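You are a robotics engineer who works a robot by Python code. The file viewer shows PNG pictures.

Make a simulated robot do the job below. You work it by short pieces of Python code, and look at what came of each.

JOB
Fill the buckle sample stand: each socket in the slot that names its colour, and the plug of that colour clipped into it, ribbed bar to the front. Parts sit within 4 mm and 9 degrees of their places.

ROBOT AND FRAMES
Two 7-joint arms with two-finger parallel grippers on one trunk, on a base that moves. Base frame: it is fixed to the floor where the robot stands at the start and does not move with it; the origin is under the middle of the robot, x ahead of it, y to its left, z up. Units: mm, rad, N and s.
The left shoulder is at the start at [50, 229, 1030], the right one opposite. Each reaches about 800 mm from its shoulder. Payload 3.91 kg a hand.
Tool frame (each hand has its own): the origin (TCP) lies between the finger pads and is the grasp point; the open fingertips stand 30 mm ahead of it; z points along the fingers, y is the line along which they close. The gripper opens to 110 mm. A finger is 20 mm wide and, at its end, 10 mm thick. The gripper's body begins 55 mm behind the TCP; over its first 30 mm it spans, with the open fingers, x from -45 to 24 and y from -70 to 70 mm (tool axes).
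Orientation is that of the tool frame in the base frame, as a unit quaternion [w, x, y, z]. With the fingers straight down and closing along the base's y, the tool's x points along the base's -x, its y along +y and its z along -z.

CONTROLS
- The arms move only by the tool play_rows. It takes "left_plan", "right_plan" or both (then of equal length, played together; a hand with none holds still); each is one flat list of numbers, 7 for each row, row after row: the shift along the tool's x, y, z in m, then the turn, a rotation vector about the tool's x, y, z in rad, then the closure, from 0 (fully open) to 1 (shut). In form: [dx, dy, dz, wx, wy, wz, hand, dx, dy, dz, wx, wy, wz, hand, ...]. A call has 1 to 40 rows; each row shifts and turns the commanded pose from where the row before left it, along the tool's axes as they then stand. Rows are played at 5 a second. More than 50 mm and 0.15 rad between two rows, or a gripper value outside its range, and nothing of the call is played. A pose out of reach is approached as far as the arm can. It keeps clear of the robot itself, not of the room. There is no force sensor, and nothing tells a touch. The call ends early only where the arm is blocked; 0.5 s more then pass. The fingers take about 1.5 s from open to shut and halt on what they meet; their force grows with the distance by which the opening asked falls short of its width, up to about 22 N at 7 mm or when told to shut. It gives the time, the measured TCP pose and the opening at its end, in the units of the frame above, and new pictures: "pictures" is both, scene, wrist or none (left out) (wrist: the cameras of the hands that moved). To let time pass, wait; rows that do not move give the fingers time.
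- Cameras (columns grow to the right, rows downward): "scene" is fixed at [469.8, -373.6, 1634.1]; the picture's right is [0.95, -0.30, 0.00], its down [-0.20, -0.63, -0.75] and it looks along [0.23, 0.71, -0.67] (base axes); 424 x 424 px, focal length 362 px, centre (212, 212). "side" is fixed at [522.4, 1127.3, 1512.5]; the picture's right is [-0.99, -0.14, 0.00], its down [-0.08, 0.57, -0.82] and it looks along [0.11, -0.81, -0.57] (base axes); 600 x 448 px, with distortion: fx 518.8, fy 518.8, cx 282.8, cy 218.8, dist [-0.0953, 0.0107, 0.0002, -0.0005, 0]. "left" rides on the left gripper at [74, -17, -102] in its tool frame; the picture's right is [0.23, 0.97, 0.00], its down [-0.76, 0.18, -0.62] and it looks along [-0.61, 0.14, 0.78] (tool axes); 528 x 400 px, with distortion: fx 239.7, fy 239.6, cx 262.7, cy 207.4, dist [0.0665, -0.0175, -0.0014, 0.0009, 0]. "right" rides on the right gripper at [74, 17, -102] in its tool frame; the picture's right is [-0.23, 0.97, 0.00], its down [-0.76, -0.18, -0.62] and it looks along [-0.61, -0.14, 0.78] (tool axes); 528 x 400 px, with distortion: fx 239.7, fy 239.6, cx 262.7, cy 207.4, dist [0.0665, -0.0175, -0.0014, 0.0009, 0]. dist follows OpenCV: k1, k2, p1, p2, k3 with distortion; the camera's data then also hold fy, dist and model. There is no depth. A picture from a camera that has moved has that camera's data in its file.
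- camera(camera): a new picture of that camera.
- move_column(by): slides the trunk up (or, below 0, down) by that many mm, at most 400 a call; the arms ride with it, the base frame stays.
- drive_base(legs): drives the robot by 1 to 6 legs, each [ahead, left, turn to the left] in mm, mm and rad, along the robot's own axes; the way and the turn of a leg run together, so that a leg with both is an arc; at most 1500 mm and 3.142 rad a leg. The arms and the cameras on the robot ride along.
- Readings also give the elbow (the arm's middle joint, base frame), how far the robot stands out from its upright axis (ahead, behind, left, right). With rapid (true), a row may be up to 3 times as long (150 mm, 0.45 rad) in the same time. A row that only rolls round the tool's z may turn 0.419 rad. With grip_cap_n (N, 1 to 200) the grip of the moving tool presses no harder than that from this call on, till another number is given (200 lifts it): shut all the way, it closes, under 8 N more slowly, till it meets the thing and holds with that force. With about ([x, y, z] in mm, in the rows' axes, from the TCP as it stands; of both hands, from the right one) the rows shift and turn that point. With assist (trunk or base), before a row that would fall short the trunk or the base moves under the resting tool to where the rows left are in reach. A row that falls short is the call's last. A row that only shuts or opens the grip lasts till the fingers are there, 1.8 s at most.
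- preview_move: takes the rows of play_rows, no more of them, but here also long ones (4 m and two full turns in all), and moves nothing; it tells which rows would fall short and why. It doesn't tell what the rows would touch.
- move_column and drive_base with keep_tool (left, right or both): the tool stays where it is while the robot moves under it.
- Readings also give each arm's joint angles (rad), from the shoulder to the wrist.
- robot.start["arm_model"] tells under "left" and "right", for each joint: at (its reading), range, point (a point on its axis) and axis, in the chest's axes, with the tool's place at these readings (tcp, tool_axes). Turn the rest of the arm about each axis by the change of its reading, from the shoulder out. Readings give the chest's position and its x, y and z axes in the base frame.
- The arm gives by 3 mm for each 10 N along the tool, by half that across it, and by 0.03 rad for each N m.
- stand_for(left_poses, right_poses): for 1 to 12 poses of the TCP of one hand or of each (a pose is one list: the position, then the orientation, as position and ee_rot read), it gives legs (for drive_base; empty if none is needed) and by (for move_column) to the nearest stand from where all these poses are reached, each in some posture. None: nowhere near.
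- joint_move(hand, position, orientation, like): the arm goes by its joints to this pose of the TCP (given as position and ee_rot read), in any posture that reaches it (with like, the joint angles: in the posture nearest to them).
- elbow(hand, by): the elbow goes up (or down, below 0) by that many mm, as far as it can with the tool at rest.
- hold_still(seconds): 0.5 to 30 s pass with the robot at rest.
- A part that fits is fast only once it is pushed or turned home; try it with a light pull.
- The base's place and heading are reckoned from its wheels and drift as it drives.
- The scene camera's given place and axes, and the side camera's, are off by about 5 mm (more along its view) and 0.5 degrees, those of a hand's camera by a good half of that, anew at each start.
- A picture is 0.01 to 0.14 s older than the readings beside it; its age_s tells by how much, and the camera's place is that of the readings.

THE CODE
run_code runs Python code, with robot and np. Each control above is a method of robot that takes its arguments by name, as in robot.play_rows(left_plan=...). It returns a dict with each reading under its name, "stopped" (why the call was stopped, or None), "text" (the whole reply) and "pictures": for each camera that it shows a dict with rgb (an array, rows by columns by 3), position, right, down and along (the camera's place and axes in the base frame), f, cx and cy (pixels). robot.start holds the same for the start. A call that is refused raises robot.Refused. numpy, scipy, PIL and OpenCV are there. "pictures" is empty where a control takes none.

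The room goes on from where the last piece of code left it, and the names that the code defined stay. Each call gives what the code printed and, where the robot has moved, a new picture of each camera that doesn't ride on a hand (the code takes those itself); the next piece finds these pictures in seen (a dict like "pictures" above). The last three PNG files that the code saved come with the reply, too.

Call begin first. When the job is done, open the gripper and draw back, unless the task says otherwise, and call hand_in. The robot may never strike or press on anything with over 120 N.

Request:
begin()

```text
The code runs in /workdir/runs/start0.
time: 0.0
left_position: [314.9, 274.2, 1171.3]
left_ee_rot: [0.0, 0.0, 1.0, 0.0]
left_finger_gap: 110.3
left_joint angles: [-0.086, 2.36, 0.745, 1.73, -0.644, 1.871, -2.478]
left_elbow: [86.0, 438.7, 1258.3]
right_position: [416.6, -33.6, 1152.1]
right_ee_rot: [0.0, 0.001, 1.0, 0.001]
right_finger_gap: 109.9
right_joint angles: [2.169, 0.215, -1.395, 1.244, -1.066, 2.011, -1.943]
right_elbow: [301.7, -279.3, 1207.7]
trunk travel left (down, up): [-250.0, 253.0]
robot x, y, heading: [-0.5, 1.7, 0.005]
stands out: [460.0, 295.0, 513.0, 343.0]
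chest position: [0.3, 0.4, 1029.1]
chest axes: [[1.0, 0.0, 0.0], [0.0, 1.0, 0.0], [0.0, 0.0, 1.0]]
at 0 s; pictures: scene, side
```

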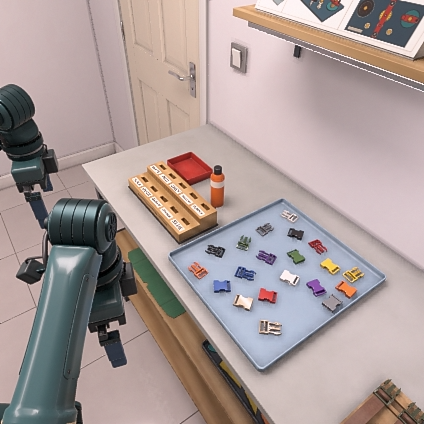

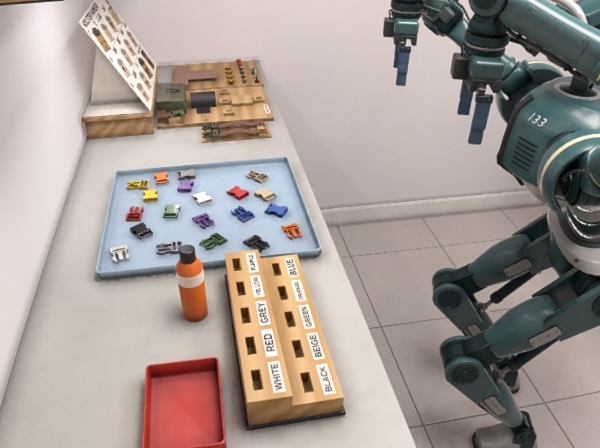

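```python
import numpy as np, cv2, json
from PIL import Image
print(robot.start.keys())
for k,v in robot.start.items():
    if k not in ('pictures','text'): print(k, v)
for k,v in robot.start['pictures'].items():
    print(k,{a:b for a,b in v.items() if a!='rgb'})
def save(name,rgb,s=1):
    im=Image.fromarray(rgb)
    if s!=1: im=im.resize((int(im.width*s),int(im.height*s)),Image.LANCZOS)
    im.save(name)
l=robot.camera(camera='left'); r=robot.camera(camera='right')
print(l['pictures'].keys(), {a:b for a,b in l['pictures']['left'].items() if a!='rgb'})
save('l.png',np.hstack([l['pictures']['left']['rgb'],r['pictures']['right']['rgb']]),1.5)
save('sc.png',robot.start['pictures']['scene']['rgb'][130:400,100:410],4)
save('si.png',robot.start['pictures']['side']['rgb'][140:448,80:380],4)
```

```text
dict_keys(['stopped', 'text', 'time', 'left_position', 'left_ee_rot', 'left_finger_gap', 'left_joint angles', 'left_elbow', 'right_position', 'right_ee_rot', 'right_finger_gap', 'right_joint angles', 'right_elbow', 'trunk travel left (down, up)', 'robot x, y, heading', 'stands out', 'chest position', 'chest axes', 'pictures', 'arm_model'])
stopped None
time 0.0
left_position [314.9, 274.2, 1171.3]
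left_ee_rot [0.0, 0.0, 1.0, 0.0]
left_finger_gap 110.3
left_joint angles [-0.086, 2.36, 0.745, 1.73, -0.644, 1.871, -2.478]
left_elbow [86.0, 438.7, 1258.3]
right_position [416.6, -33.6, 1152.1]
right_ee_rot [0.0, 0.001, 1.0, 0.001]
right_finger_gap 109.9
right_joint angles [2.169, 0.215, -1.395, 1.244, -1.066, 2.011, -1.943]
right_elbow [301.7, -279.3, 1207.7]
trunk travel left (down, up) [-250.0, 253.0]
robot x, y, heading [-0.5, 1.7, 0.005]
stands out [460.0, 295.0, 513.0, 343.0]
chest position [0.3, 0.4, 1029.1]
chest axes [[1.0, 0.0, 0.0], [0.0, 1.0, 0.0], [0.0, 0.0, 1.0]]
arm_model {'left': {'at': [-0.08517, 2.35951, 0.74595, 1.73049, -0.64403, 1.87169, -2.47907], 'range': [[-1.15192, 2.96706], [-0.40143, 2.56563], [-2.56563, 2.56563], [0.03491, 2.51327], [-2.86234, 2.86234], [-2.00713, 2.00713], [-3.00197, 3.00197]], 'point': [[50.0, 164.6, 0.0], [50.0, 229.0, 0.0], [55.6, 294.5, 65.7], [84.2, 437.8, 227.4], [160.1, 393.8, 271.2], [313.7, 274.0, 331.6], [313.7, 274.0, 276.6]], 'axis': [[0.0, -1.0, 0.0], [0.9964, 0.0, -0.085], [-0.0603, -0.7047, -0.7069], [0.6322, 0.5211, -0.5734], [-0.753, 0.5875, -0.2964], [0.6151, 0.7885, 0.0001], [-0.0001, 0.0, 1.0]], 'slides': [False, False, False, False, False, False, False], 'tcp': [313.7, 274.0, 141.6], 'tool_axes': [[-1.0, 0.0, -0.0001], [0.0, 1.0, 0.0], [0.0001, 0.0, -1.0]]}, 'right': {'at': [2.16962, 0.21485, -1.39417, 1.24529, -1.06622, 2.00992, -1.94185], 'range': [[-1.15192, 2.96706], [-0.40143, 2.56563], [-2.56563, 2.56563], [0.03491, 2.51327], [-2.86234, 2.86234], [-2.00713, 2.00713], [-3.00197, 3.00197]], 'point': [[50.0, -164.6, 0.0], [50.0, -229.0, 0.0], [125.0, -248.8, 51.2], [301.7, -275.8, 176.0], [348.0, -205.1, 225.6], [415.0, -33.1, 312.5], [415.0, -33.1, 257.5]], 'axis': [[0.0, -1.0, 0.0], [0.5637, 0.0, -0.826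], [0.807, -0.2132, 0.5508], [-0.5859, -0.1716, 0.792], [0.3285, 0.8431, 0.4257], [-0.9318, 0.363, -0.0001], [0.0003, 0.0005, -1.0]], 'slides': [False, False, False, False, False, False, False], 'tcp': [415.1, -33.0, 122.5], 'tool_axes': [[-1.0, 0.0004, -0.0003], [0.0004, 1.0, 0.0005], [0.0003, 0.0005, -1.0]]}}
scene {'position': array([ 469.8, -373.6, 1634.1]), 'right': array([ 0.9528, -0.3036,  0.    ]), 'down': array([-0.2023, -0.6347, -0.7458]), 'along': array([ 0.2265,  0.7106, -0.6661]), 'f': 361.6, 'cx': 212.0, 'cy': 212.0, 'age_s': 0.085}
right {'position': array([ 342.,  -15., 1255.]), 'right': array([2.267e-01, 9.740e-01, 4.000e-04]), 'down': array([ 0.7613, -0.1775,  0.6237]), 'along': array([ 0.6075, -0.1412, -0.7817]), 'f': 239.7, 'cx': 262.7, 'cy': 207.4, 'fy': 239.6, 'dist': array([ 0.0665, -0.0175, -0.0014,  0.0009,  0.    ]), 'model': 'radial', 'age_s': 0.038}
left {'position': array([ 240.8,  257.5, 1274.2]), 'right': array([-2.274e-01,  9.737e-01,  6.000e-04]), 'down': array([0.7606, 0.1773, 0.6245]), 'along': array([ 0.608 ,  0.1425, -0.7811]), 'f': 239.7, 'cx': 262.7, 'cy': 207.4, 'fy': 239.6, 'dist': array([ 0.0665, -0.0175, -0.0014,  0.0009,  0.    ]), 'model': 'radial', 'age_s': 0.038}
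side {'position': array([ 522.4, 1127.3, 1512.5]), 'right': array([-0.9903, -0.1392,  0.    ]), 'down': array([-0.0795,  0.5654, -0.821 ]), 'along': array([ 0.1143, -0.813 , -0.571 ]), 'f': 518.8, 'cx': 282.8, 'cy': 218.8, 'fy': 518.8, 'dist': array([-0.0953,  0.0107,  0.0002, -0.0005,  0.    ]), 'model': 'radial', 'age_s': 0.099}
dict_keys(['left']) {'position': array([ 240.8,  257.5, 1274.2]), 'right': array([-2.274e-01,  9.737e-01,  6.000e-04]), 'down': array([0.7606, 0.1773, 0.6245]), 'along': array([ 0.608 ,  0.1425, -0.7811]), 'f': 239.7, 'cx': 262.7, 'cy': 207.4, 'fy': 239.6, 'dist': array([ 0.0665, -0.0175, -0.0014,  0.0009,  0.    ]), 'model': 'radial', 'age_s': 0.038}
at 0 s; pictures: l.png, sc.png, si.png
```

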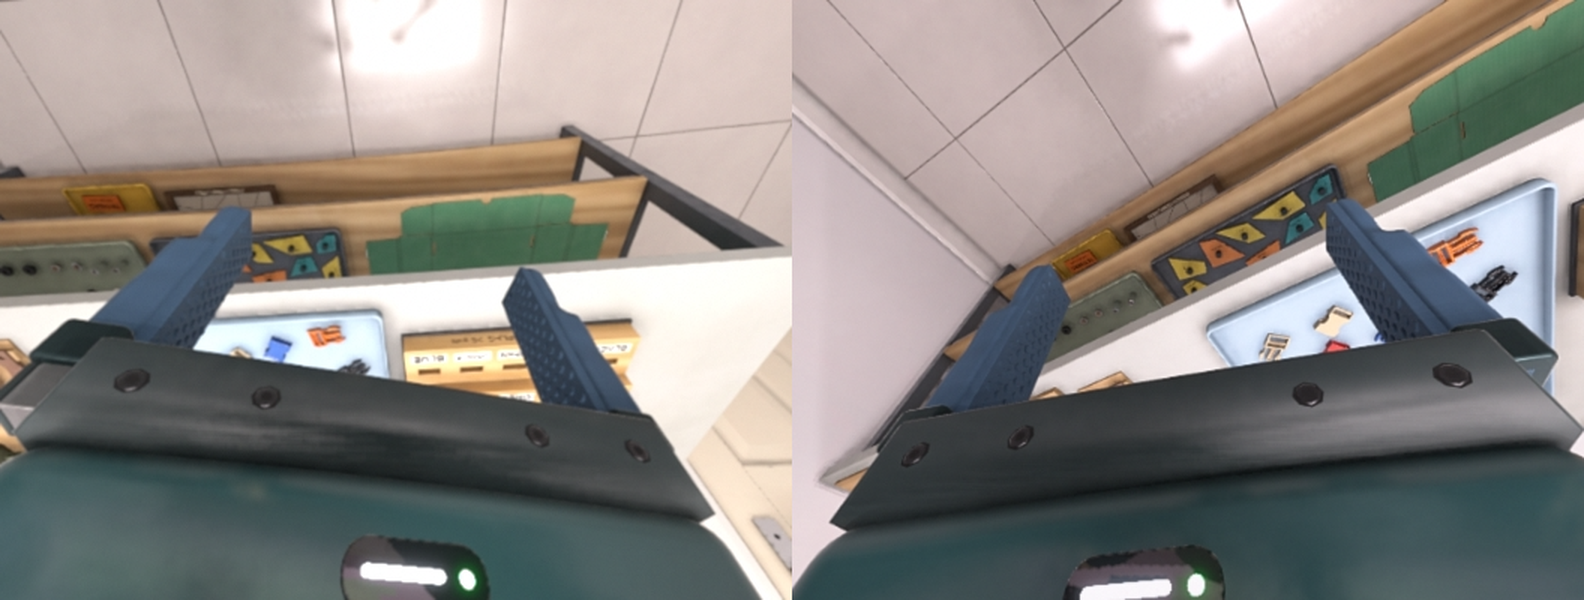

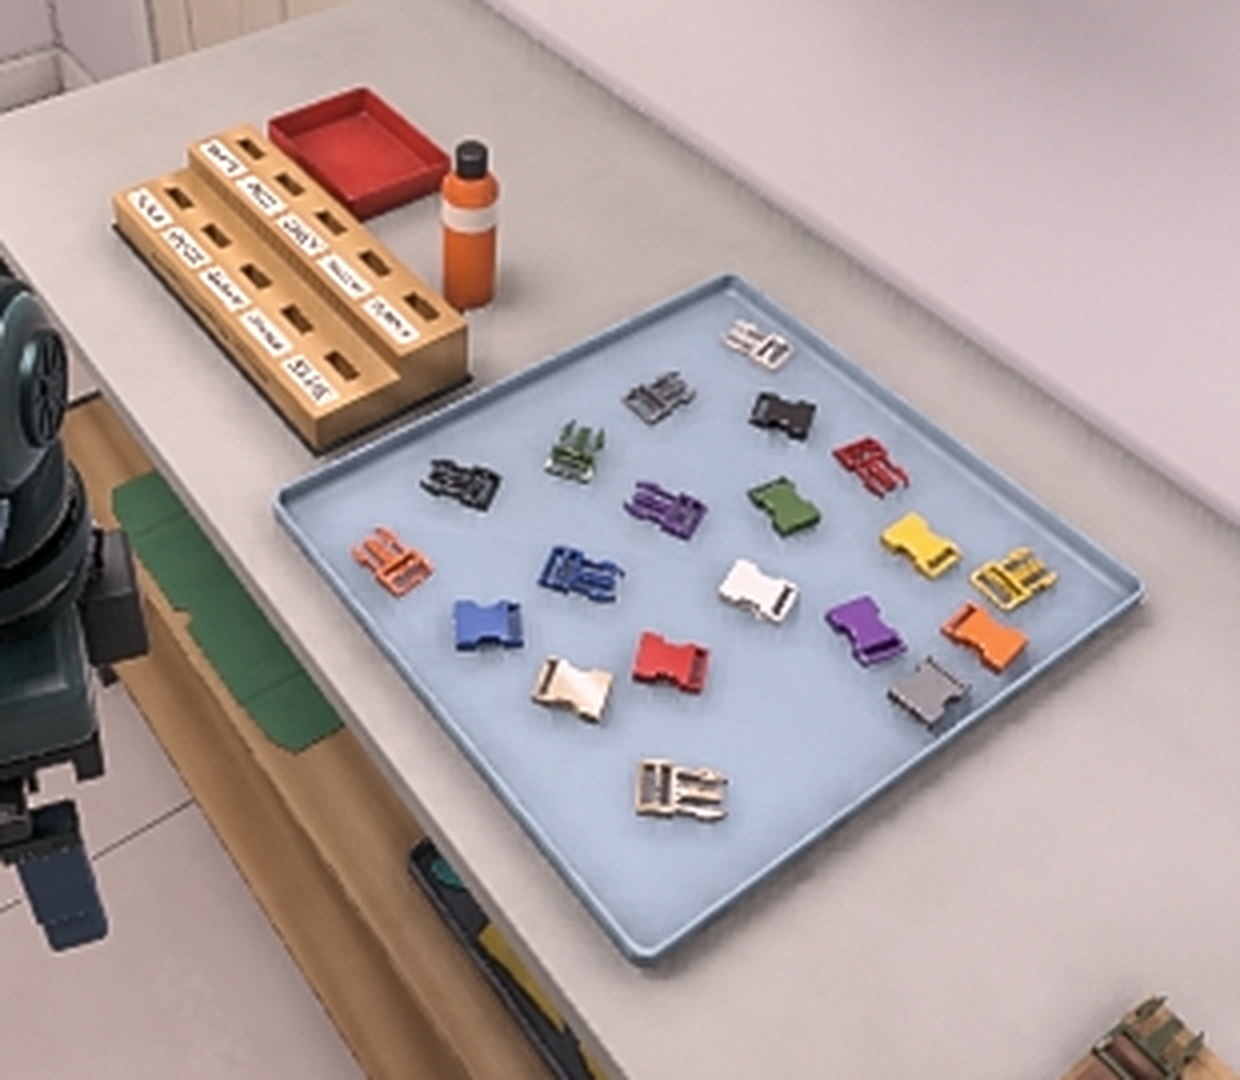

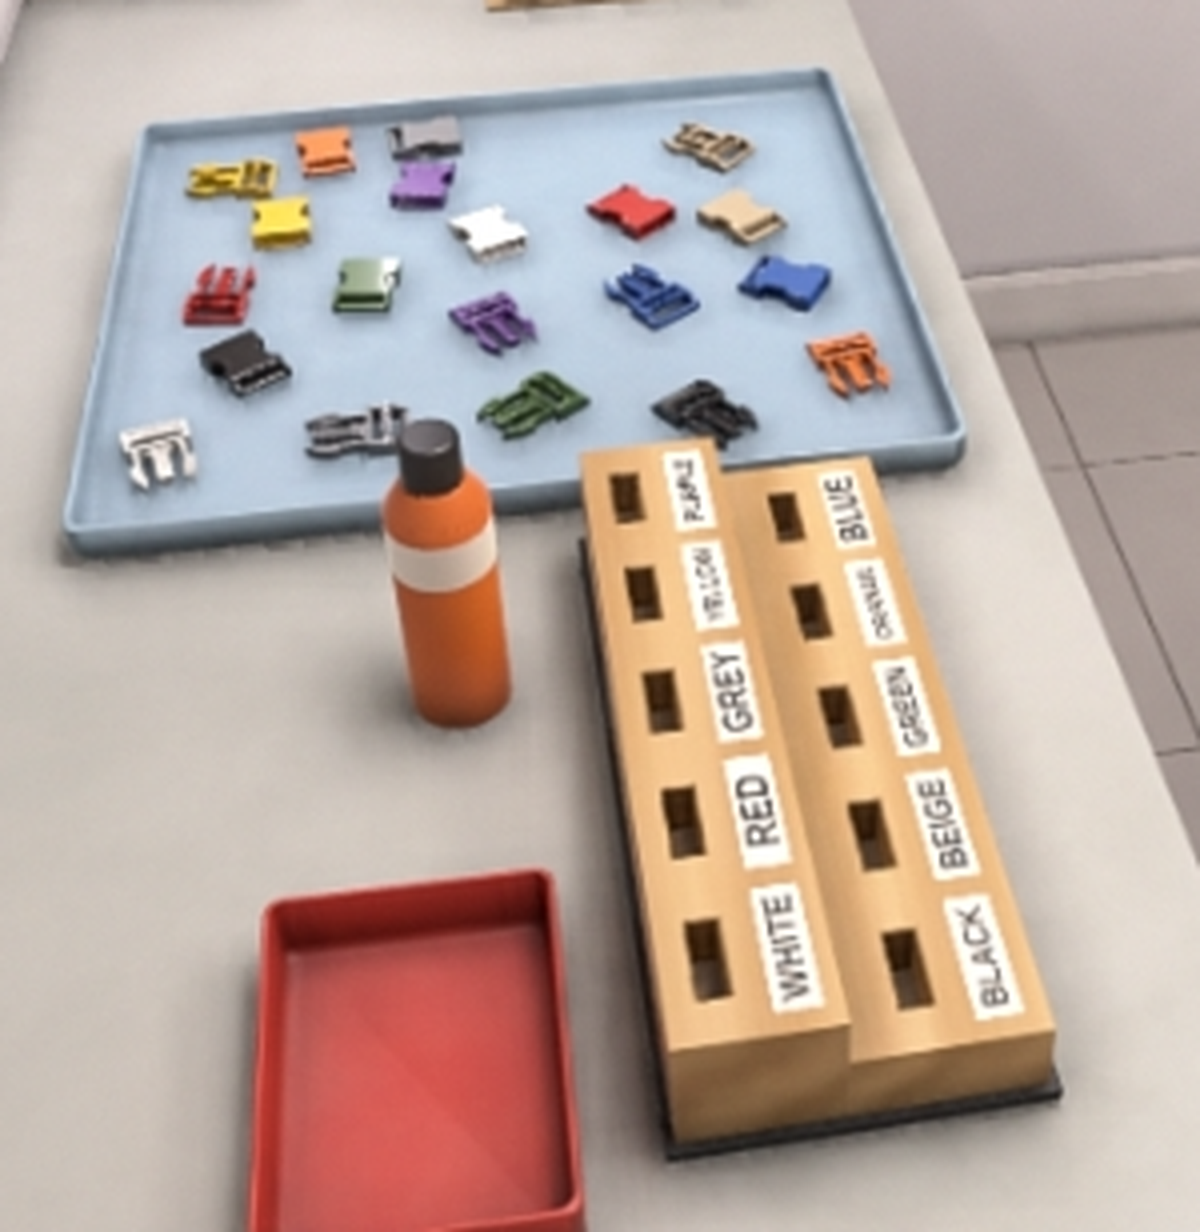

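```python
from scipy.spatial.transform import Rotation as Rot
np.set_printoptions(precision=2,suppress=True,linewidth=160)
def camK(c):
    return np.array([[c['f'],0,c['cx']],[0,c.get('fy',c['f']),c['cy']],[0,0,1.]]), np.array(c.get('dist',np.zeros(5)),float)
def camR(c):
    R=np.stack([c['right'],c['down'],c['along']],1).astype(float)
    u,s,vt=np.linalg.svd(R); return u@vt
def ray(c,uv):
    K,d=camK(c)
    p=cv2.undistortPoints(np.array(uv,float).reshape(-1,1,2),K,d).reshape(-1,2)
    v=np.c_[p,np.ones(len(p))]@camR(c).T
    v/=np.linalg.norm(v,axis=1,keepdims=True)
    return v[0] if np.ndim(uv)==1 else v
def proj(c,P):
    K,d=camK(c); P=np.array(P,float)
    q=(P.reshape(-1,3)-c['position'])@camR(c)
    x=q[:,0]/q[:,2]; y=q[:,1]/q[:,2]; r2=x*x+y*y
    f=1+d[0]*r2+d[1]*r2*r2+d[4]*r2**3
    xd=x*f+2*d[2]*x*y+d[3]*(r2+2*x*x); yd=y*f+d[2]*(r2+2*y*y)+2*d[3]*x*y
    uv=np.c_[K[0,0]*xd+K[0,2],K[1,1]*yd+K[1,2]]
    return uv[0] if P.ndim==1 else uv
def tri(obs):
    A=np.zeros((3,3)); b=np.zeros(3)
    for c,uv in obs:
        v=ray(c,uv); M=np.eye(3)-np.outer(v,v); A+=M; b+=M@c['position']
    P=np.linalg.solve(A,b)
    return P,[float(np.round(np.linalg.norm(proj(c,P)-uv),2)) for c,uv in obs]
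def onz(c,uv,z):
    v=ray(c,uv); return c['position']+v*((z-c['position'][2])/v[2])
SC=robot.start['pictures']['scene']; SI=robot.start['pictures']['side']
sc=lambda u,v:np.array([100+(u+.5)/4-.5,130+(v+.5)/4-.5]); si=lambda u,v:np.array([80+(u+.5)/4-.5,140+(v+.5)/4-.5])
pts={'WHITE':((251,148),(709,959)),'RED':((289,184),(683,821)),'GREY':((331,222),(663,701)),'YELLOW':((374,263),(644,593)),'PURPLE':((421,306),(627,497)),
'BLACK':((177,197),(908,968)),'BEIGE':((216,235),(872,834)),'GREEN':((255,276),(841,716)),'ORANGE':((297,319),(812,611)),'BLUE':((342,365),(786,516)),
'tray_fl':((276,497),(963,432)),'tray_bl':((730,274),(66,528)),'tray_br':((1144,582),(146,125)),'tray_fr':((642,955),(826,70)),'bottle':((472,150),(430,436)),
's_blue':((488,620),(786,278)),'s_beige':((572,685),(742,212)),'s_red':((672,659),(632,207)),'s_white':((759,587),(489,230)),'s_green':((785,502),(367,279)),'s_black':((783,412),(244,358)),
's_yellow':((921,541),(282,218)),'s_purple':((865,627),(422,182)),'s_orange':((985,634),(326,148)),'s_grey':((928,690),(426,134)),
'p_beige':((680,788),(708,144)),'p_orange':((392,560),(850,362)),'p_black':((462,482),(706,410)),'p_green':((576,452),(534,402)),'p_grey':((660,397),(357,428)),'p_white':((759,343),(158,452)),
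'p_red':((872,465),(220,293)),'p_yellow':((1014,577),(232,176)),'p_purple':((666,508),(494,320)),'p_blue':((582,573),(650,295))}
P0={}
for k,(a,b) in pts.items():
    P,e=tri([(SC,sc(*a)),(SI,si(*b))]); P0[k]=P; print(k,P,e)
import time
```

```text
WHITE [622.59 672.4  914.31] [0.16, 0.39]
RED [642.93 611.07 914.12] [0.37, 0.83]
GREY [663.35 549.91 913.65] [0.22, 0.45]
YELLOW [683.3  488.53 913.55] [0.41, 0.77]
PURPLE [703.69 427.51 913.73] [0.47, 0.8]
BLACK [552.76 650.28 893.12] [0.53, 1.23]
BEIGE [573.94 588.61 892.6 ] [0.31, 0.65]
GREEN [593.91 527.16 891.98] [0.35, 0.67]
ORANGE [614.36 466.18 891.74] [0.42, 0.75]
BLUE [634.82 404.9  891.86] [0.53, 0.85]
tray_fl [560.68 307.18 873.56] [0.42, 0.59]
tray_bl [976.2  439.11 869.69] [1.02, 1.79]
tray_br [1095.31   63.02  869.92] [0.92, 0.97]
tray_fr [678.5  -67.48 870.03] [1.48, 1.21]
bottle [766.18 498.29 996.93] [0.14, 0.26]
s_blue [670.7  169.22 864.26] [0.61, 0.7]
s_beige [705.56 105.6  865.19] [1.04, 1.11]
s_red [772.88 105.59 863.19] [0.58, 0.63]
s_white [851.44 140.95 862.68] [0.3, 0.34]
s_green [904.17 203.13 863.74] [0.76, 0.96]
s_black [945.85 285.27 863.05] [0.91, 1.29]
s_yellow [977.17 143.93 861.65] [0.52, 0.61]
s_purple [905.45  92.22 860.82] [1.0, 1.08]
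s_orange [976.4   63.02 862.12] [1.09, 1.13]
s_grey [918.91  37.07 861.65] [1.3, 1.3]
p_beige [741.61  21.95 860.49] [1.0, 0.95]
p_orange [625.55 238.91 860.78] [0.62, 0.79]
p_black [693.39 292.05 861.3 ] [0.73, 1.02]
p_green [783.25 296.41 859.79] [0.86, 1.22]
p_grey [866.83 331.5  859.68] [1.19, 1.78]
p_white [964.55 363.54 859.21] [0.4, 0.63]
p_red [985.46 220.79 857.94] [0.96, 1.25]
p_yellow [1024.24   99.67  859.27] [1.29, 1.42]
p_purple [823.9  226.61 859.62] [0.83, 1.08]
p_blue [744.79 190.06 859.71] [0.49, 0.59]
at 0 s; pictures: none, as the robot has not moved
```

```python
th=np.radians(18.3); U=np.array([np.cos(th),np.sin(th),0]); V=np.array([-np.sin(th),np.cos(th),0]); Z=np.array([0,0,1.])
RT=np.stack([U,V,Z],1)
uvz=lambda P:np.array(P)@RT
for k,P in P0.items(): print(k,uvz(P))
for n,c,uv in [('edge',SC,(83,166)),('edge',SC,(270,420)),('edge',SI,(420,445)),('edge',SI,(262,62)),('wall',SC,(208,124)),('wall',SC,(423,262)),('wall',SI,(0,395)),('wall',SI,(85,140))]:
    print(n,uvz(onz(c,np.array(uv,float),850)))
for uv in [(234,8),(423,62),(234,17),(423,78),(247,24)]:
    v=ray(SC,np.array(uv,float))
    for u in (900,950,1000,1050,1180):
        t=(u-SC['position']@U)/(v@U); print(uv,uvz(SC['position']+t*v),end=' ')
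    print()
save('sc.png',SC['rgb'],2.5); save('si.png',SI['rgb'],2.2)
```

```text
WHITE [802.23 442.9  914.31]
RED [802.29 378.29 914.12]
GREY [802.47 313.82 913.65]
YELLOW [802.14 249.27 913.55]
PURPLE [802.33 184.94 913.73]
BLACK [728.99 443.83 893.12]
BEIGE [729.73 378.63 892.6 ]
GREEN [729.39 314.02 891.98]
ORANGE [729.66 249.7  891.74]
BLUE [729.85 185.09 891.86]
tray_fl [628.78 115.6  873.56]
tray_bl [1064.7   110.39  869.69]
tray_br [1059.7  -284.09  869.92]
tray_fr [ 623.   -277.11  870.03]
bottle [883.89 232.51 996.93]
s_blue [689.92 -49.93 864.26]
s_beige [ 703.03 -121.28  865.19]
s_red [ 766.95 -142.43  863.19]
s_white [ 852.64 -133.52  862.68]
s_green [922.22 -91.05 863.74]
s_black [987.59 -26.15 863.05]
s_yellow [ 972.94 -170.17  861.65]
s_purple [ 888.61 -196.75  860.82]
s_orange [ 946.8  -246.75  862.12]
s_grey [ 884.08 -253.33  861.65]
p_beige [ 711.   -212.02  860.49]
p_orange [668.93  30.41 860.78]
p_black [750.02  59.56 861.3 ]
p_green [836.71  35.49 859.79]
p_grey [927.08  42.56 859.68]
p_white [1029.91   42.29  859.21]
p_red [1004.94  -99.8   857.94]
p_yellow [1003.74 -226.97  859.27]
p_purple [853.38 -43.54 859.62]
p_blue [766.8  -53.41 859.71]
edge [602.18 708.   850.  ]
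edge [ 574.2  -359.56  850.  ]
edge [589.93 547.58 850.  ]
edge [  564.47 -1132.11   850.  ]
wall [1177.2   697.07  850.  ]
wall [1201.49 -312.4   850.  ]
wall [1194.27  359.69  850.  ]
wall [1175.93 -531.    850.  ]
(234, 8) [ 900.    201.19 1436.15] (234, 8) [ 950.    262.76 1418.83] (234, 8) [1000.    324.32 1401.5 ] (234, 8) [1050.    385.89 1384.18] (234, 8) [1180.    545.96 1339.13] 
(423, 62) [ 900.   -244.25 1444.11] (423, 62) [ 950.   -221.67 1427.48] (423, 62) [1000.   -199.09 1410.85] (423, 62) [1050.   -176.51 1394.22] (423, 62) [1180.   -117.81 1350.99] 
(234, 17) [ 900.    200.03 1418.21] (234, 17) [ 950.    261.49 1399.31] (234, 17) [1000.    322.95 1380.42] (234, 17) [1050.    384.42 1361.52] (234, 17) [1180.    544.22 1312.39] 
(423, 78) [ 900.   -252.93 1423.13] (423, 78) [ 950.   -231.11 1404.66] (423, 78) [1000.   -209.29 1386.2 ] (423, 78) [1050.   -187.47 1367.73] (423, 78) [1180.   -130.74 1319.72] 
(247, 24) [ 900.   154.  1413.2] (247, 24) [ 950.    211.43 1393.87] (247, 24) [1000.    268.87 1374.54] (247, 24) [1050.   326.3 1355.2] (247, 24) [1180.    475.63 1304.93]
at 0 s; pictures: sc.png, si.png
```

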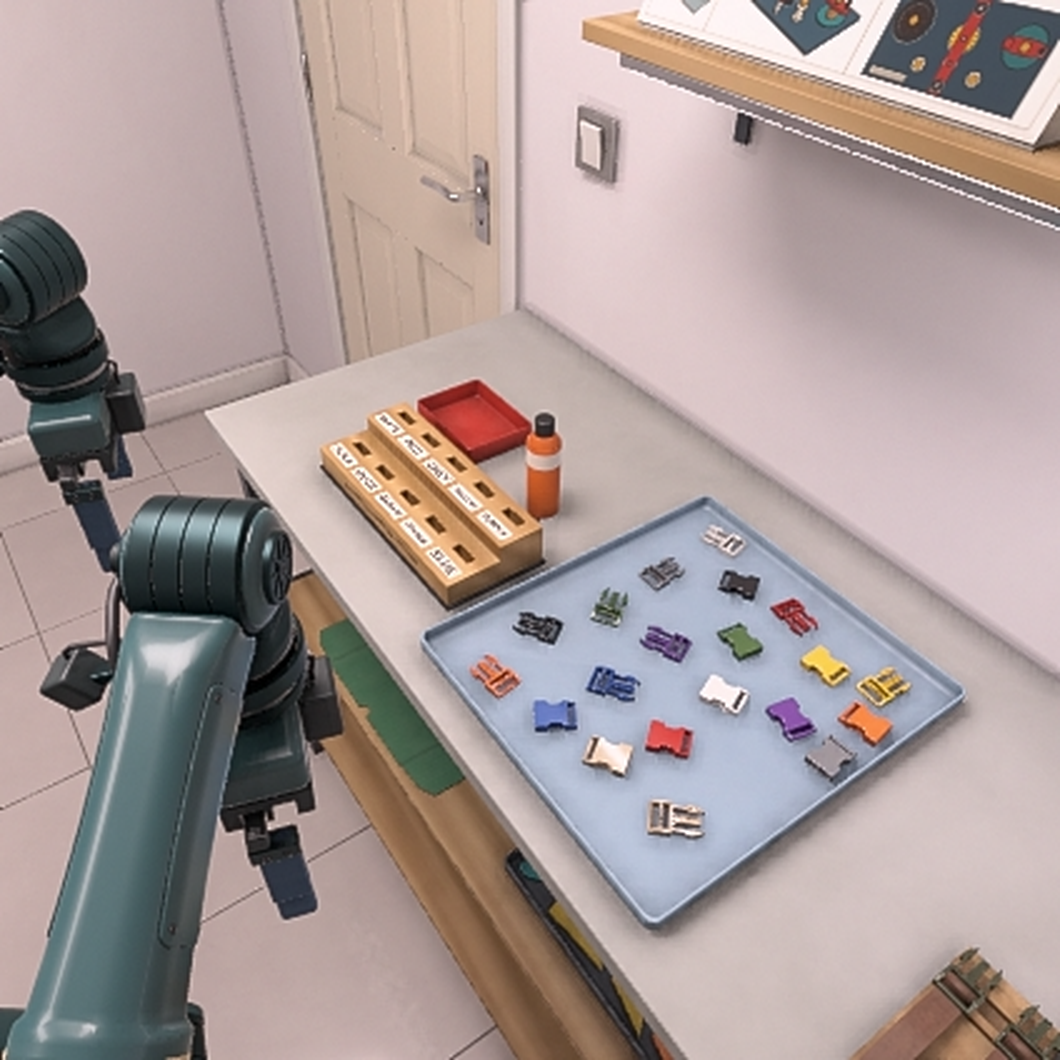

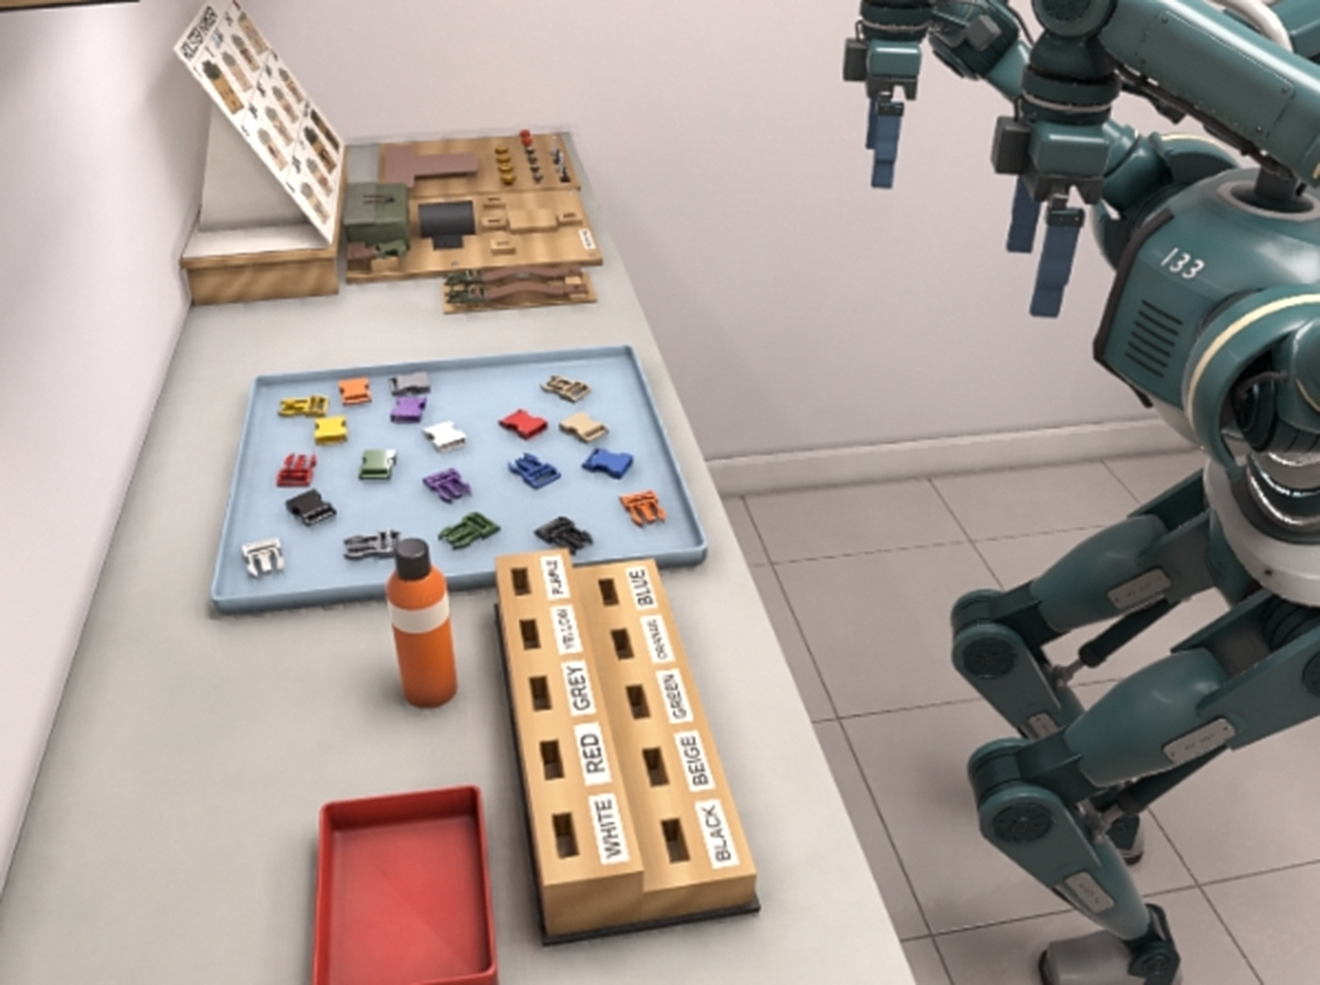

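```python
AM=robot.start['arm_model']
def fk(h,q,full=False):
    m=AM[h]; R=np.eye(3); t=np.zeros(3); pts=[];axs=[]
    for i in range(7):
        a=np.array(m['axis'][i]); a=a/np.linalg.norm(a); p=np.array(m['point'][i])
        pts.append(R@p+t); axs.append(R@a)
        Ri=Rot.from_rotvec(a*(q[i]-m['at'][i])).as_matrix()
        t=R@(p-Ri@p)+t; R=R@Ri
    P=R@np.array(m['tcp'])+t; RR=R@np.array(m['tool_axes']).T
    return (P,RR,np.array(pts),np.array(axs)) if full else (P,RR)
for h in ('left','right'):
    p=np.array(AM[h]['point']); print(np.linalg.norm(p[3]-p[1]),np.linalg.norm(p[5]-p[3]),np.linalg.norm(np.array(AM[h]['tcp'])-p[5]))
def ony(c,uv,y):
    v=ray(c,np.array(uv,float)); return c['position']+v*((y-c['position'][1])/v[1])
for y in (100,130,160): print(y,ony(SI,(968/2.2,790/2.2),y),ony(SI,(950/2.2,630/2.2),-y), ony(SI,(1040/2.2,965/2.2),y))
print(ony(SI,(1095/2.2,350/2.2),0))
r=robot.move_column(by=170); print(r['text'])
```

```text
310.608821510272 300.5966234008626 190.00000000000003
310.67528063880457 300.6200758432477 190.00005263157166
100 [210.58 100.   344.28] [ 233.35 -100.    442.9 ] [ 32.87 100.   -32.14]
130 [219.69 130.   378.39] [ 226.29 -130.    416.76] [ 47.17 130.    12.97]
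160 [228.79 160.   412.51] [ 219.22 -160.    390.61] [ 61.46 160.    58.08]
[168.6    0.   942.06]
time: 2.7
left_position: [313.7, 272.2, 1341.2]
left_ee_rot: [0.0, 0.0, 1.0, 0.0]
left_finger_gap: 110.3
left_joint angles: [-0.086, 2.361, 0.745, 1.728, -0.642, 1.873, -2.48]
left_elbow: [82.9, 437.1, 1427.0]
right_position: [414.8, -33.5, 1321.1]
right_ee_rot: [0.0, 0.001, 1.0, 0.001]
right_finger_gap: 109.9
right_joint angles: [2.169, 0.215, -1.393, 1.243, -1.066, 2.012, -1.943]
right_elbow: [301.4, -277.0, 1375.8]
trunk travel left (down, up): [-420.0, 83.0]
robot x, y, heading: [-0.5, 1.7, 0.005]
stands out: [460.0, 295.0, 512.0, 343.0]
chest position: [0.3, -0.7, 1198.9]
chest axes: [[1.0, 0.0, -0.0001], [0.0, 1.0, 0.0], [0.0001, 0.0, 1.0]]
at 3 s; pictures: scene, side
```

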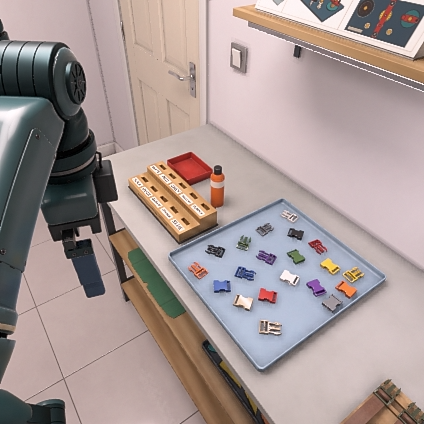

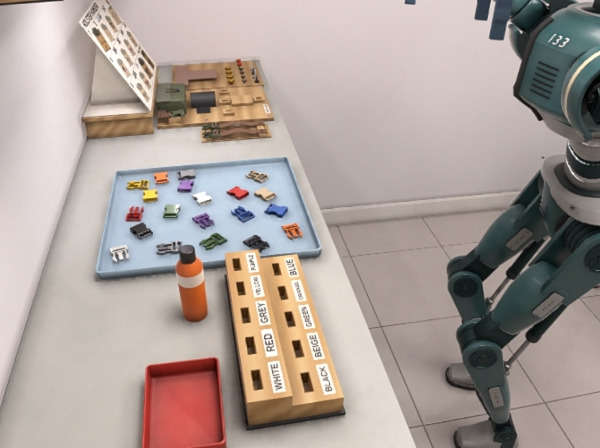

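```python
r=robot.drive_base(legs=[[0,0,0.314],[315,125,0]]); print(r['text'])
```

```text
time: 10.5
left_position: [464.0, 563.6, 1341.5]
left_ee_rot: [0.001, -0.158, 0.987, 0.0]
left_finger_gap: 110.3
left_joint angles: [-0.086, 2.363, 0.747, 1.724, -0.642, 1.874, -2.48]
left_elbow: [194.8, 647.6, 1428.7]
right_position: [655.1, 303.6, 1322.8]
right_ee_rot: [0.0, -0.158, 0.987, 0.0]
right_finger_gap: 109.9
right_joint angles: [2.171, 0.213, -1.393, 1.241, -1.066, 2.012, -1.943]
right_elbow: [624.5, 37.4, 1374.8]
trunk travel left (down, up): [-419.0, 84.0]
robot x, y, heading: [252.9, 205.6, 0.319]
stands out: [460.0, 295.0, 512.0, 342.0]
chest position: [250.7, 206.0, 1197.8]
chest axes: [[0.95, 0.3121, 0.0], [-0.3121, 0.95, 0.0], [0.0, 0.0, 1.0]]
stopped in leg 2: the robot was blocked (the scanner: something stands in the base's way); the commanded pose is now the measured one
at 11 s; pictures: scene, side
```

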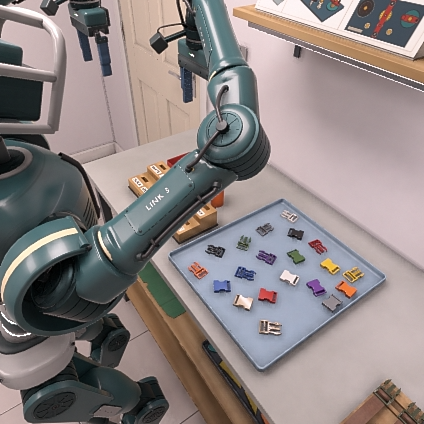

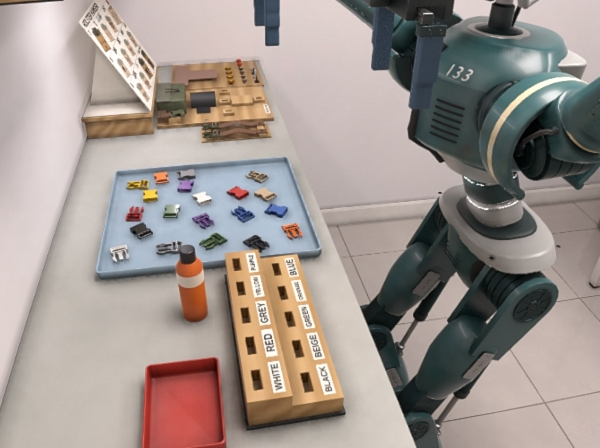

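```python
S={'r':r}
GR={'left':0.0,'right':0.0}
def q2R(q): return Rot.from_quat([q[1],q[2],q[3],q[0]]).as_matrix()
def R2q(R):
    q=Rot.from_matrix(R).as_quat(); return [float(q[3]),float(q[0]),float(q[1]),float(q[2])]
def pose(h,r=None):
    r=r or S['r']; return np.array(r[h+'_position'],float),q2R(r[h+'_ee_rot'])
W=lambda u,v,z:RT@np.array([u,v,z],float)
def Rz(a): return Rot.from_rotvec([0,0,np.radians(a)]).as_matrix()
def Rx(a): return Rot.from_rotvec([np.radians(a),0,0]).as_matrix()
def Ry(a): return Rot.from_rotvec([0,np.radians(a),0]).as_matrix()
DOWN=RT@np.diag([-1.,1,-1])
def mkrows(P0_,R0,P1,R1,g,step=35,astep=0.12,n=None):
    w=Rot.from_matrix(R0.T@R1).as_rotvec(); d=P1-P0_
    if n is None: n=max(1,int(np.ceil(max(np.linalg.norm(d)/step,np.linalg.norm(w)/astep))))
    rows=[]; R=R0.copy(); dR=Rot.from_rotvec(w/n).as_matrix()
    for i in range(n):
        rows.append(list(R.T@d/n/1000)+list(w/n)+[g]); R=R@dR
    return rows
flat=lambda rows:[float(x) for r_ in rows for x in r_]
def status(r=None):
    r=r or S['r']
    for h in ('left','right'):
        P,R=pose(h,r); Rt=RT.T@R
        print(h,'uvz',uvz(P),'x',Rt[:,0],'z',Rt[:,2],'gap',r[h+'_finger_gap'],'q',np.array(r[h+'_joint angles']),'elb',uvz(r[h+'_elbow']).round())
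    print('t',r['time'],'chest',uvz(r['chest position']),'stopped',r['stopped'])
def preview(h,wps):
    P,R=pose(h); rows=[]
    for P1,R1 in wps:
        rows+=mkrows(P,R,P1,R1,GR[h],step=100,astep=0.3); P,R=P1,R1
    return robot.preview_move(**{h+'_plan':flat(rows)})
status()
p=preview('right',[(W(760,-90,1200),DOWN),(W(760,-90,1020),DOWN)]); print(p.keys()); print(p['text'])
```

```text
left uvz [ 617.5  389.4 1341.5] x [-1.  0. -0.] z [ 0. -0. -1.] gap 110.3 q [-0.09  2.36  0.75  1.72 -0.64  1.87 -2.48] elb [ 388.  554. 1429.]
right uvz [ 717.3    82.55 1322.8 ] x [-1.  0.  0.] z [ 0.  0. -1.] gap 109.9 q [ 2.17  0.21 -1.39  1.24 -1.07  2.01 -1.94] elb [ 605. -161. 1375.]
t 10.5 chest [ 302.7   116.86 1197.8 ] stopped stopped in leg 2: the robot was blocked (the scanner: something stands in the base's way); the commanded pose is now the measured one
dict_keys(['stopped', 'text', 'every row is in reach', 'pictures'])
every row is in reach
at 11 s; pictures: scene, side
```

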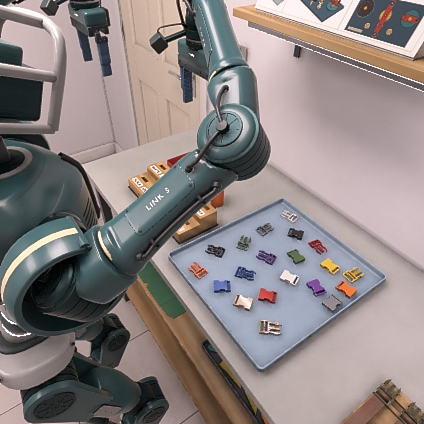

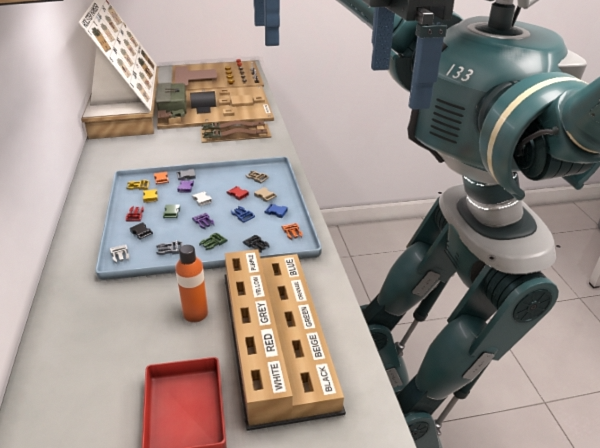

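```python
class Stop(Exception): pass
def play(plans,**kw):
    n=len(next(iter(plans.values())))
    for i in range(0,n,40):
        r=robot.play_rows(**{h+'_plan':flat(rows[i:i+40]) for h,rows in plans.items()},**kw)
        S['r']=r
        if r['stopped']: raise Stop(r['stopped'])
    return r
def go(h,wps,g=None,step=35,astep=0.12,**kw):
    if g is not None: GR[h]=g
    P,R=pose(h); rows=[]
    for P1,R1 in wps:
        rows+=mkrows(P,R,P1,R1,GR[h],step,astep); P,R=P1,R1
    return play({h:rows},**kw)
def cam(h):
    r=robot.camera(camera=h); return r['pictures'][h]
go('right',[(W(760,-90,1200),DOWN),(W(780,-90,1040),DOWN)])
go('left',[(W(700,315,1200),DOWN),(W(720,315,1070),DOWN)])
status()
cr=cam('right'); cl=cam('left')
save('r.png',cr['rgb'][:280][::-1,::-1],3); save('l.png',cl['rgb'][:280][::-1,::-1],3)
print(robot.camera(camera='left').keys())
```

```text
left uvz [ 719.31  316.66 1072.4 ] x [-1.  0. -0.] z [ 0. -0. -1.] gap 110.3 q [-0.81  2.42  0.84  1.96 -1.11  1.23 -2.19] elb [ 540.  539. 1354.]
right uvz [ 780.06  -89.46 1038.6 ] x [-1.  0.  0.] z [ 0.  0. -1.] gap 109.9 q [ 1.88  0.76 -1.9   1.72 -1.36  1.43 -2.23] elb [ 580. -317. 1265.]
t 15.8 chest [ 302.45  116.1  1198.8 ] stopped None
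dict_keys(['stopped', 'text', 'taken', 'pictures'])
at 16 s; pictures: scene, side, r.png, l.png
```

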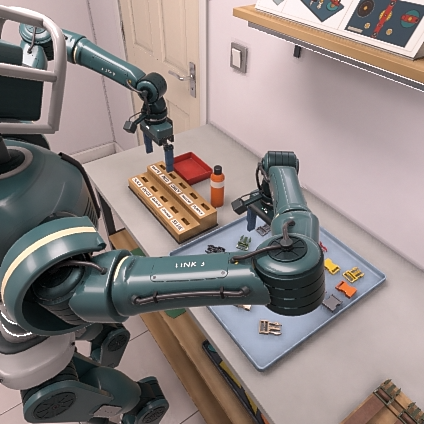

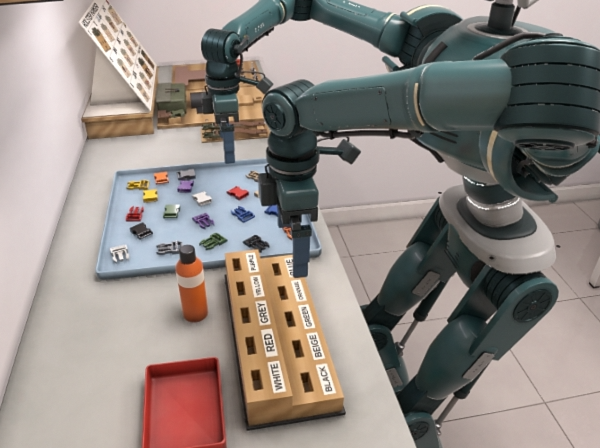

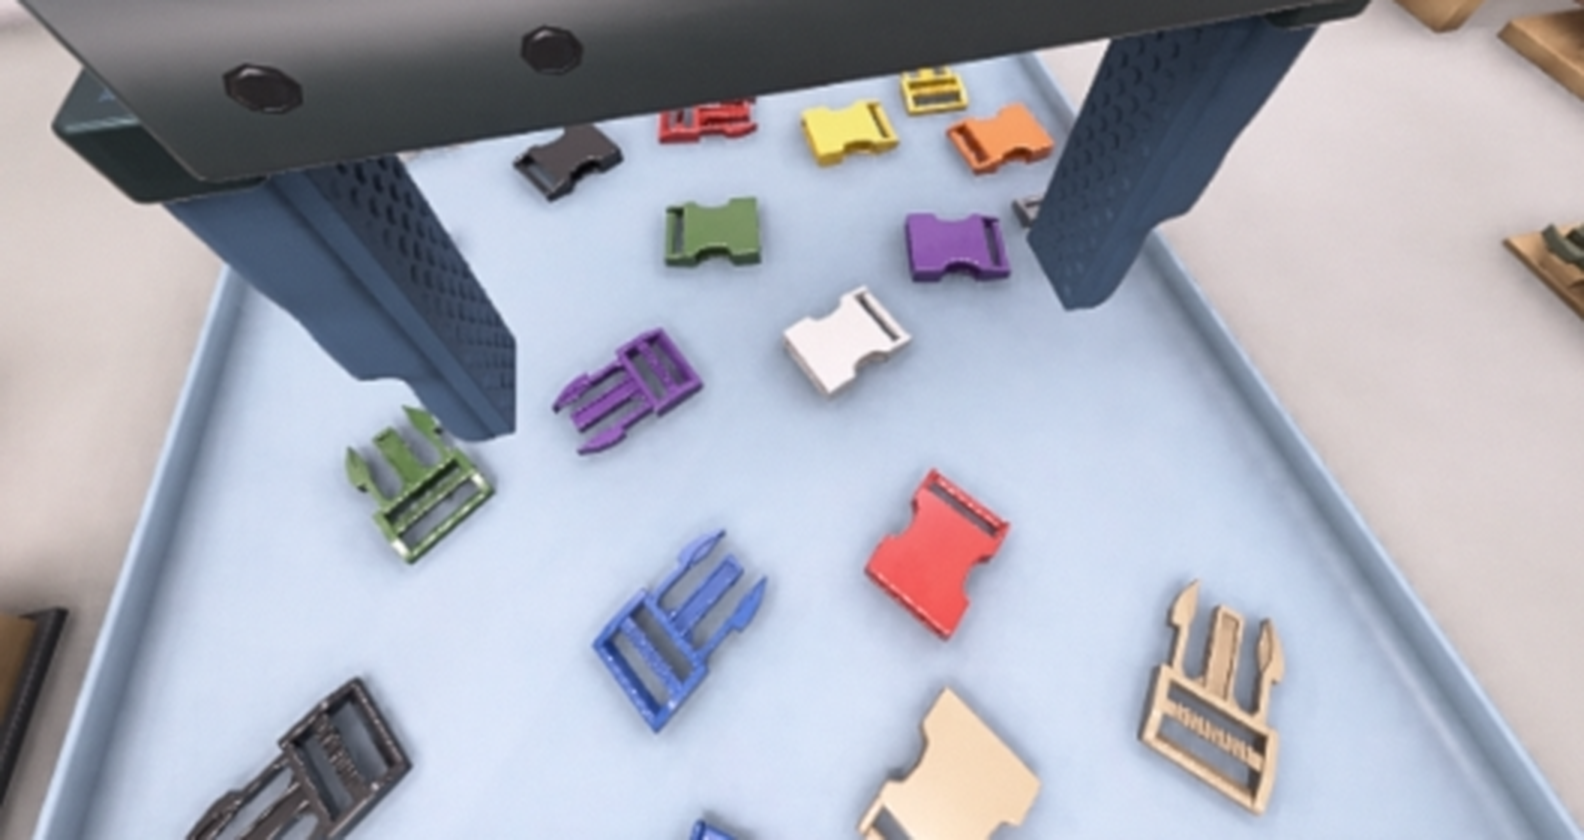

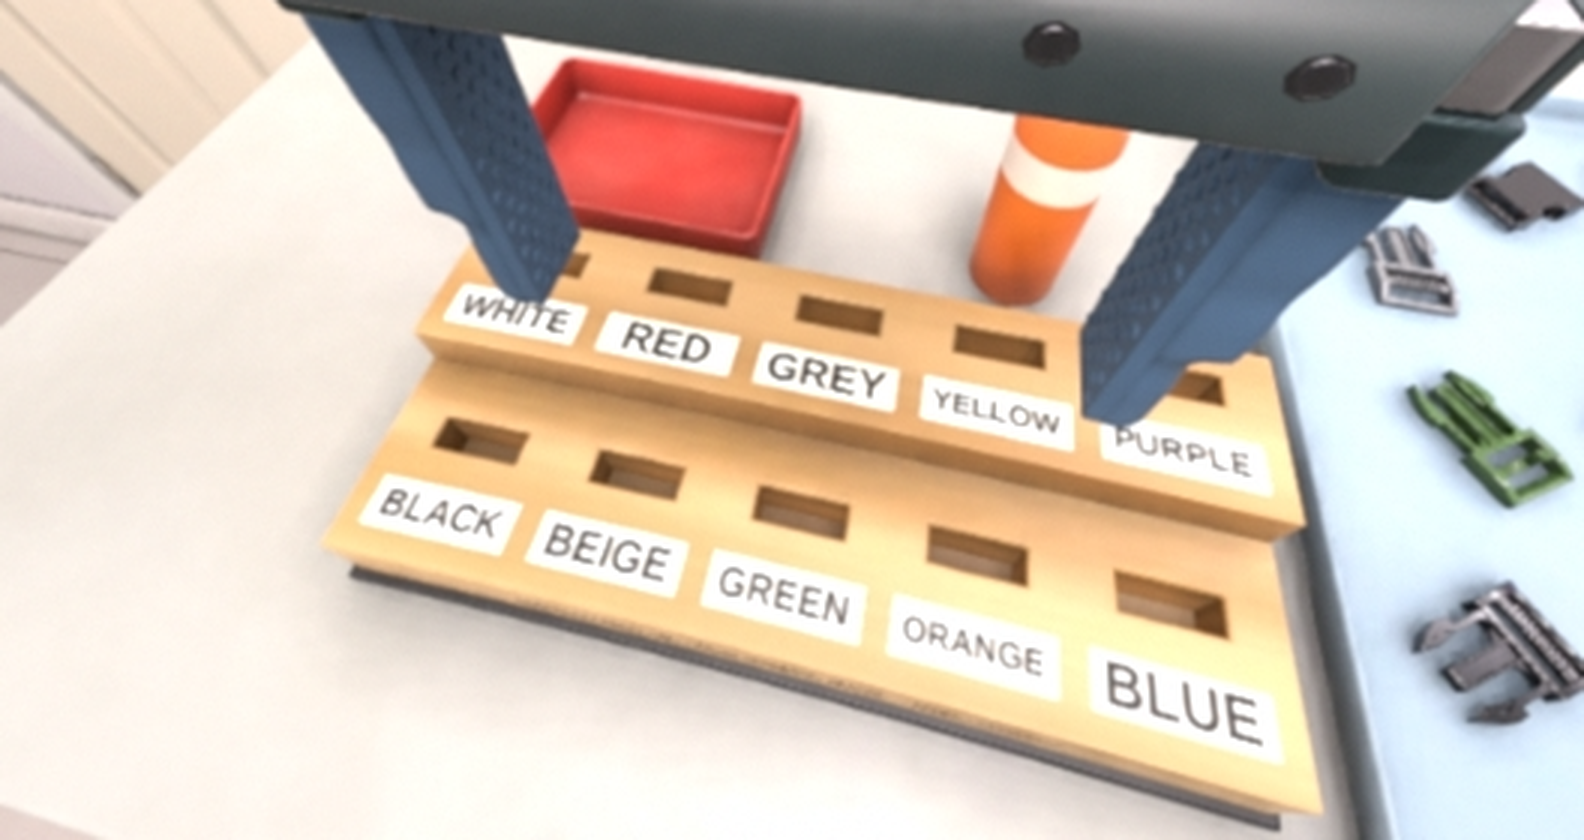

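```python
VIEWS=[]
def shot(h,tag=''):
    c=cam(h); c=dict(c); c['h']=h; c['tcp'],c['Rt']=pose(h); c['tag']=tag; c['gap']=S['r'][h+'_finger_gap']; VIEWS.append(c); return c
def ortho(c,u,v,z,half=40,s=8,ang=0,interp=cv2.INTER_CUBIC):
    # top view: up = +u (turned by ang about z), left = +v
    hw,hh=(half,half) if np.isscalar(half) else half
    a=(np.arange(int(2*hw*s))+.5)/s-hw; b=(np.arange(int(2*hh*s))+.5)/s-hh
    X,Y=np.meshgrid(a,b); ca,sa=np.cos(np.radians(ang)),np.sin(np.radians(ang))
    du=-Y*ca+X*sa; dv=-Y*sa-X*ca
    P=np.stack([u+du,v+dv,np.full_like(du,z)],-1).reshape(-1,3)@RT.T
    uv=proj(c,P).reshape(X.shape+(2,)).astype(np.float32)
    return cv2.remap(c['rgb'],uv[...,0],uv[...,1],interp)
def ticks(im,s,step=5):
    im=im.copy(); H,Wd=im.shape[:2]
    for k in range(-200,201,step):
        x=int(Wd/2+k*s); y=int(H/2+k*s); L=12 if k%10==0 else 6
        if k==0: L=22
        if 0<=x<Wd: cv2.line(im,(x,0),(x,L),(255,0,0),1); cv2.line(im,(x,H-L),(x,H),(255,0,0),1)
        if 0<=y<H: cv2.line(im,(0,y),(L,y),(255,0,0),1); cv2.line(im,(Wd-L,y),(Wd,y),(255,0,0),1)
    return im
def crop(c,P,half=50,s=6,rot=True):
    uv=proj(c,P); M=np.array([[s,0,s*(half-uv[0])],[0,s,s*(half-uv[1])]],float)
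    im=cv2.warpAffine(c['rgb'],M,(int(2*half*s),int(2*half*s)),flags=cv2.INTER_CUBIC)
    return im[::-1,::-1].copy() if rot else im
go('right',[(W(750,-200,925),DOWN)]); c1=shot('right')
go('right',[(W(745,-120,925),DOWN)]); c2=shot('right')
status()
save('a.png',c1['rgb'][:280][::-1,::-1],2.5)
save('b.png',np.hstack([ticks(ortho(c1,711,-212,860,35,10),10),ticks(ortho(c2,703,-121,865,35,10),10)]))
save('c.png',c2['rgb'][:280][::-1,::-1],2.5)
```

```text
left uvz [ 719.24  316.47 1072.4 ] x [-1.  0. -0.] z [ 0. -0. -1.] gap 110.3 q [-0.81  2.42  0.84  1.96 -1.11  1.23 -2.19] elb [ 540.  539. 1354.]
right uvz [ 744.09 -121.17  924.6 ] x [-1.   -0.01  0.  ] z [-0. -0. -1.] gap 109.9 q [ 1.69  0.87 -2.    1.84 -1.59  1.23 -2.2 ] elb [ 564. -335. 1217.]
t 18.4 chest [ 302.42  116.01 1198.8 ] stopped None
at 18 s; pictures: scene, side, a.png, b.png, c.png
```

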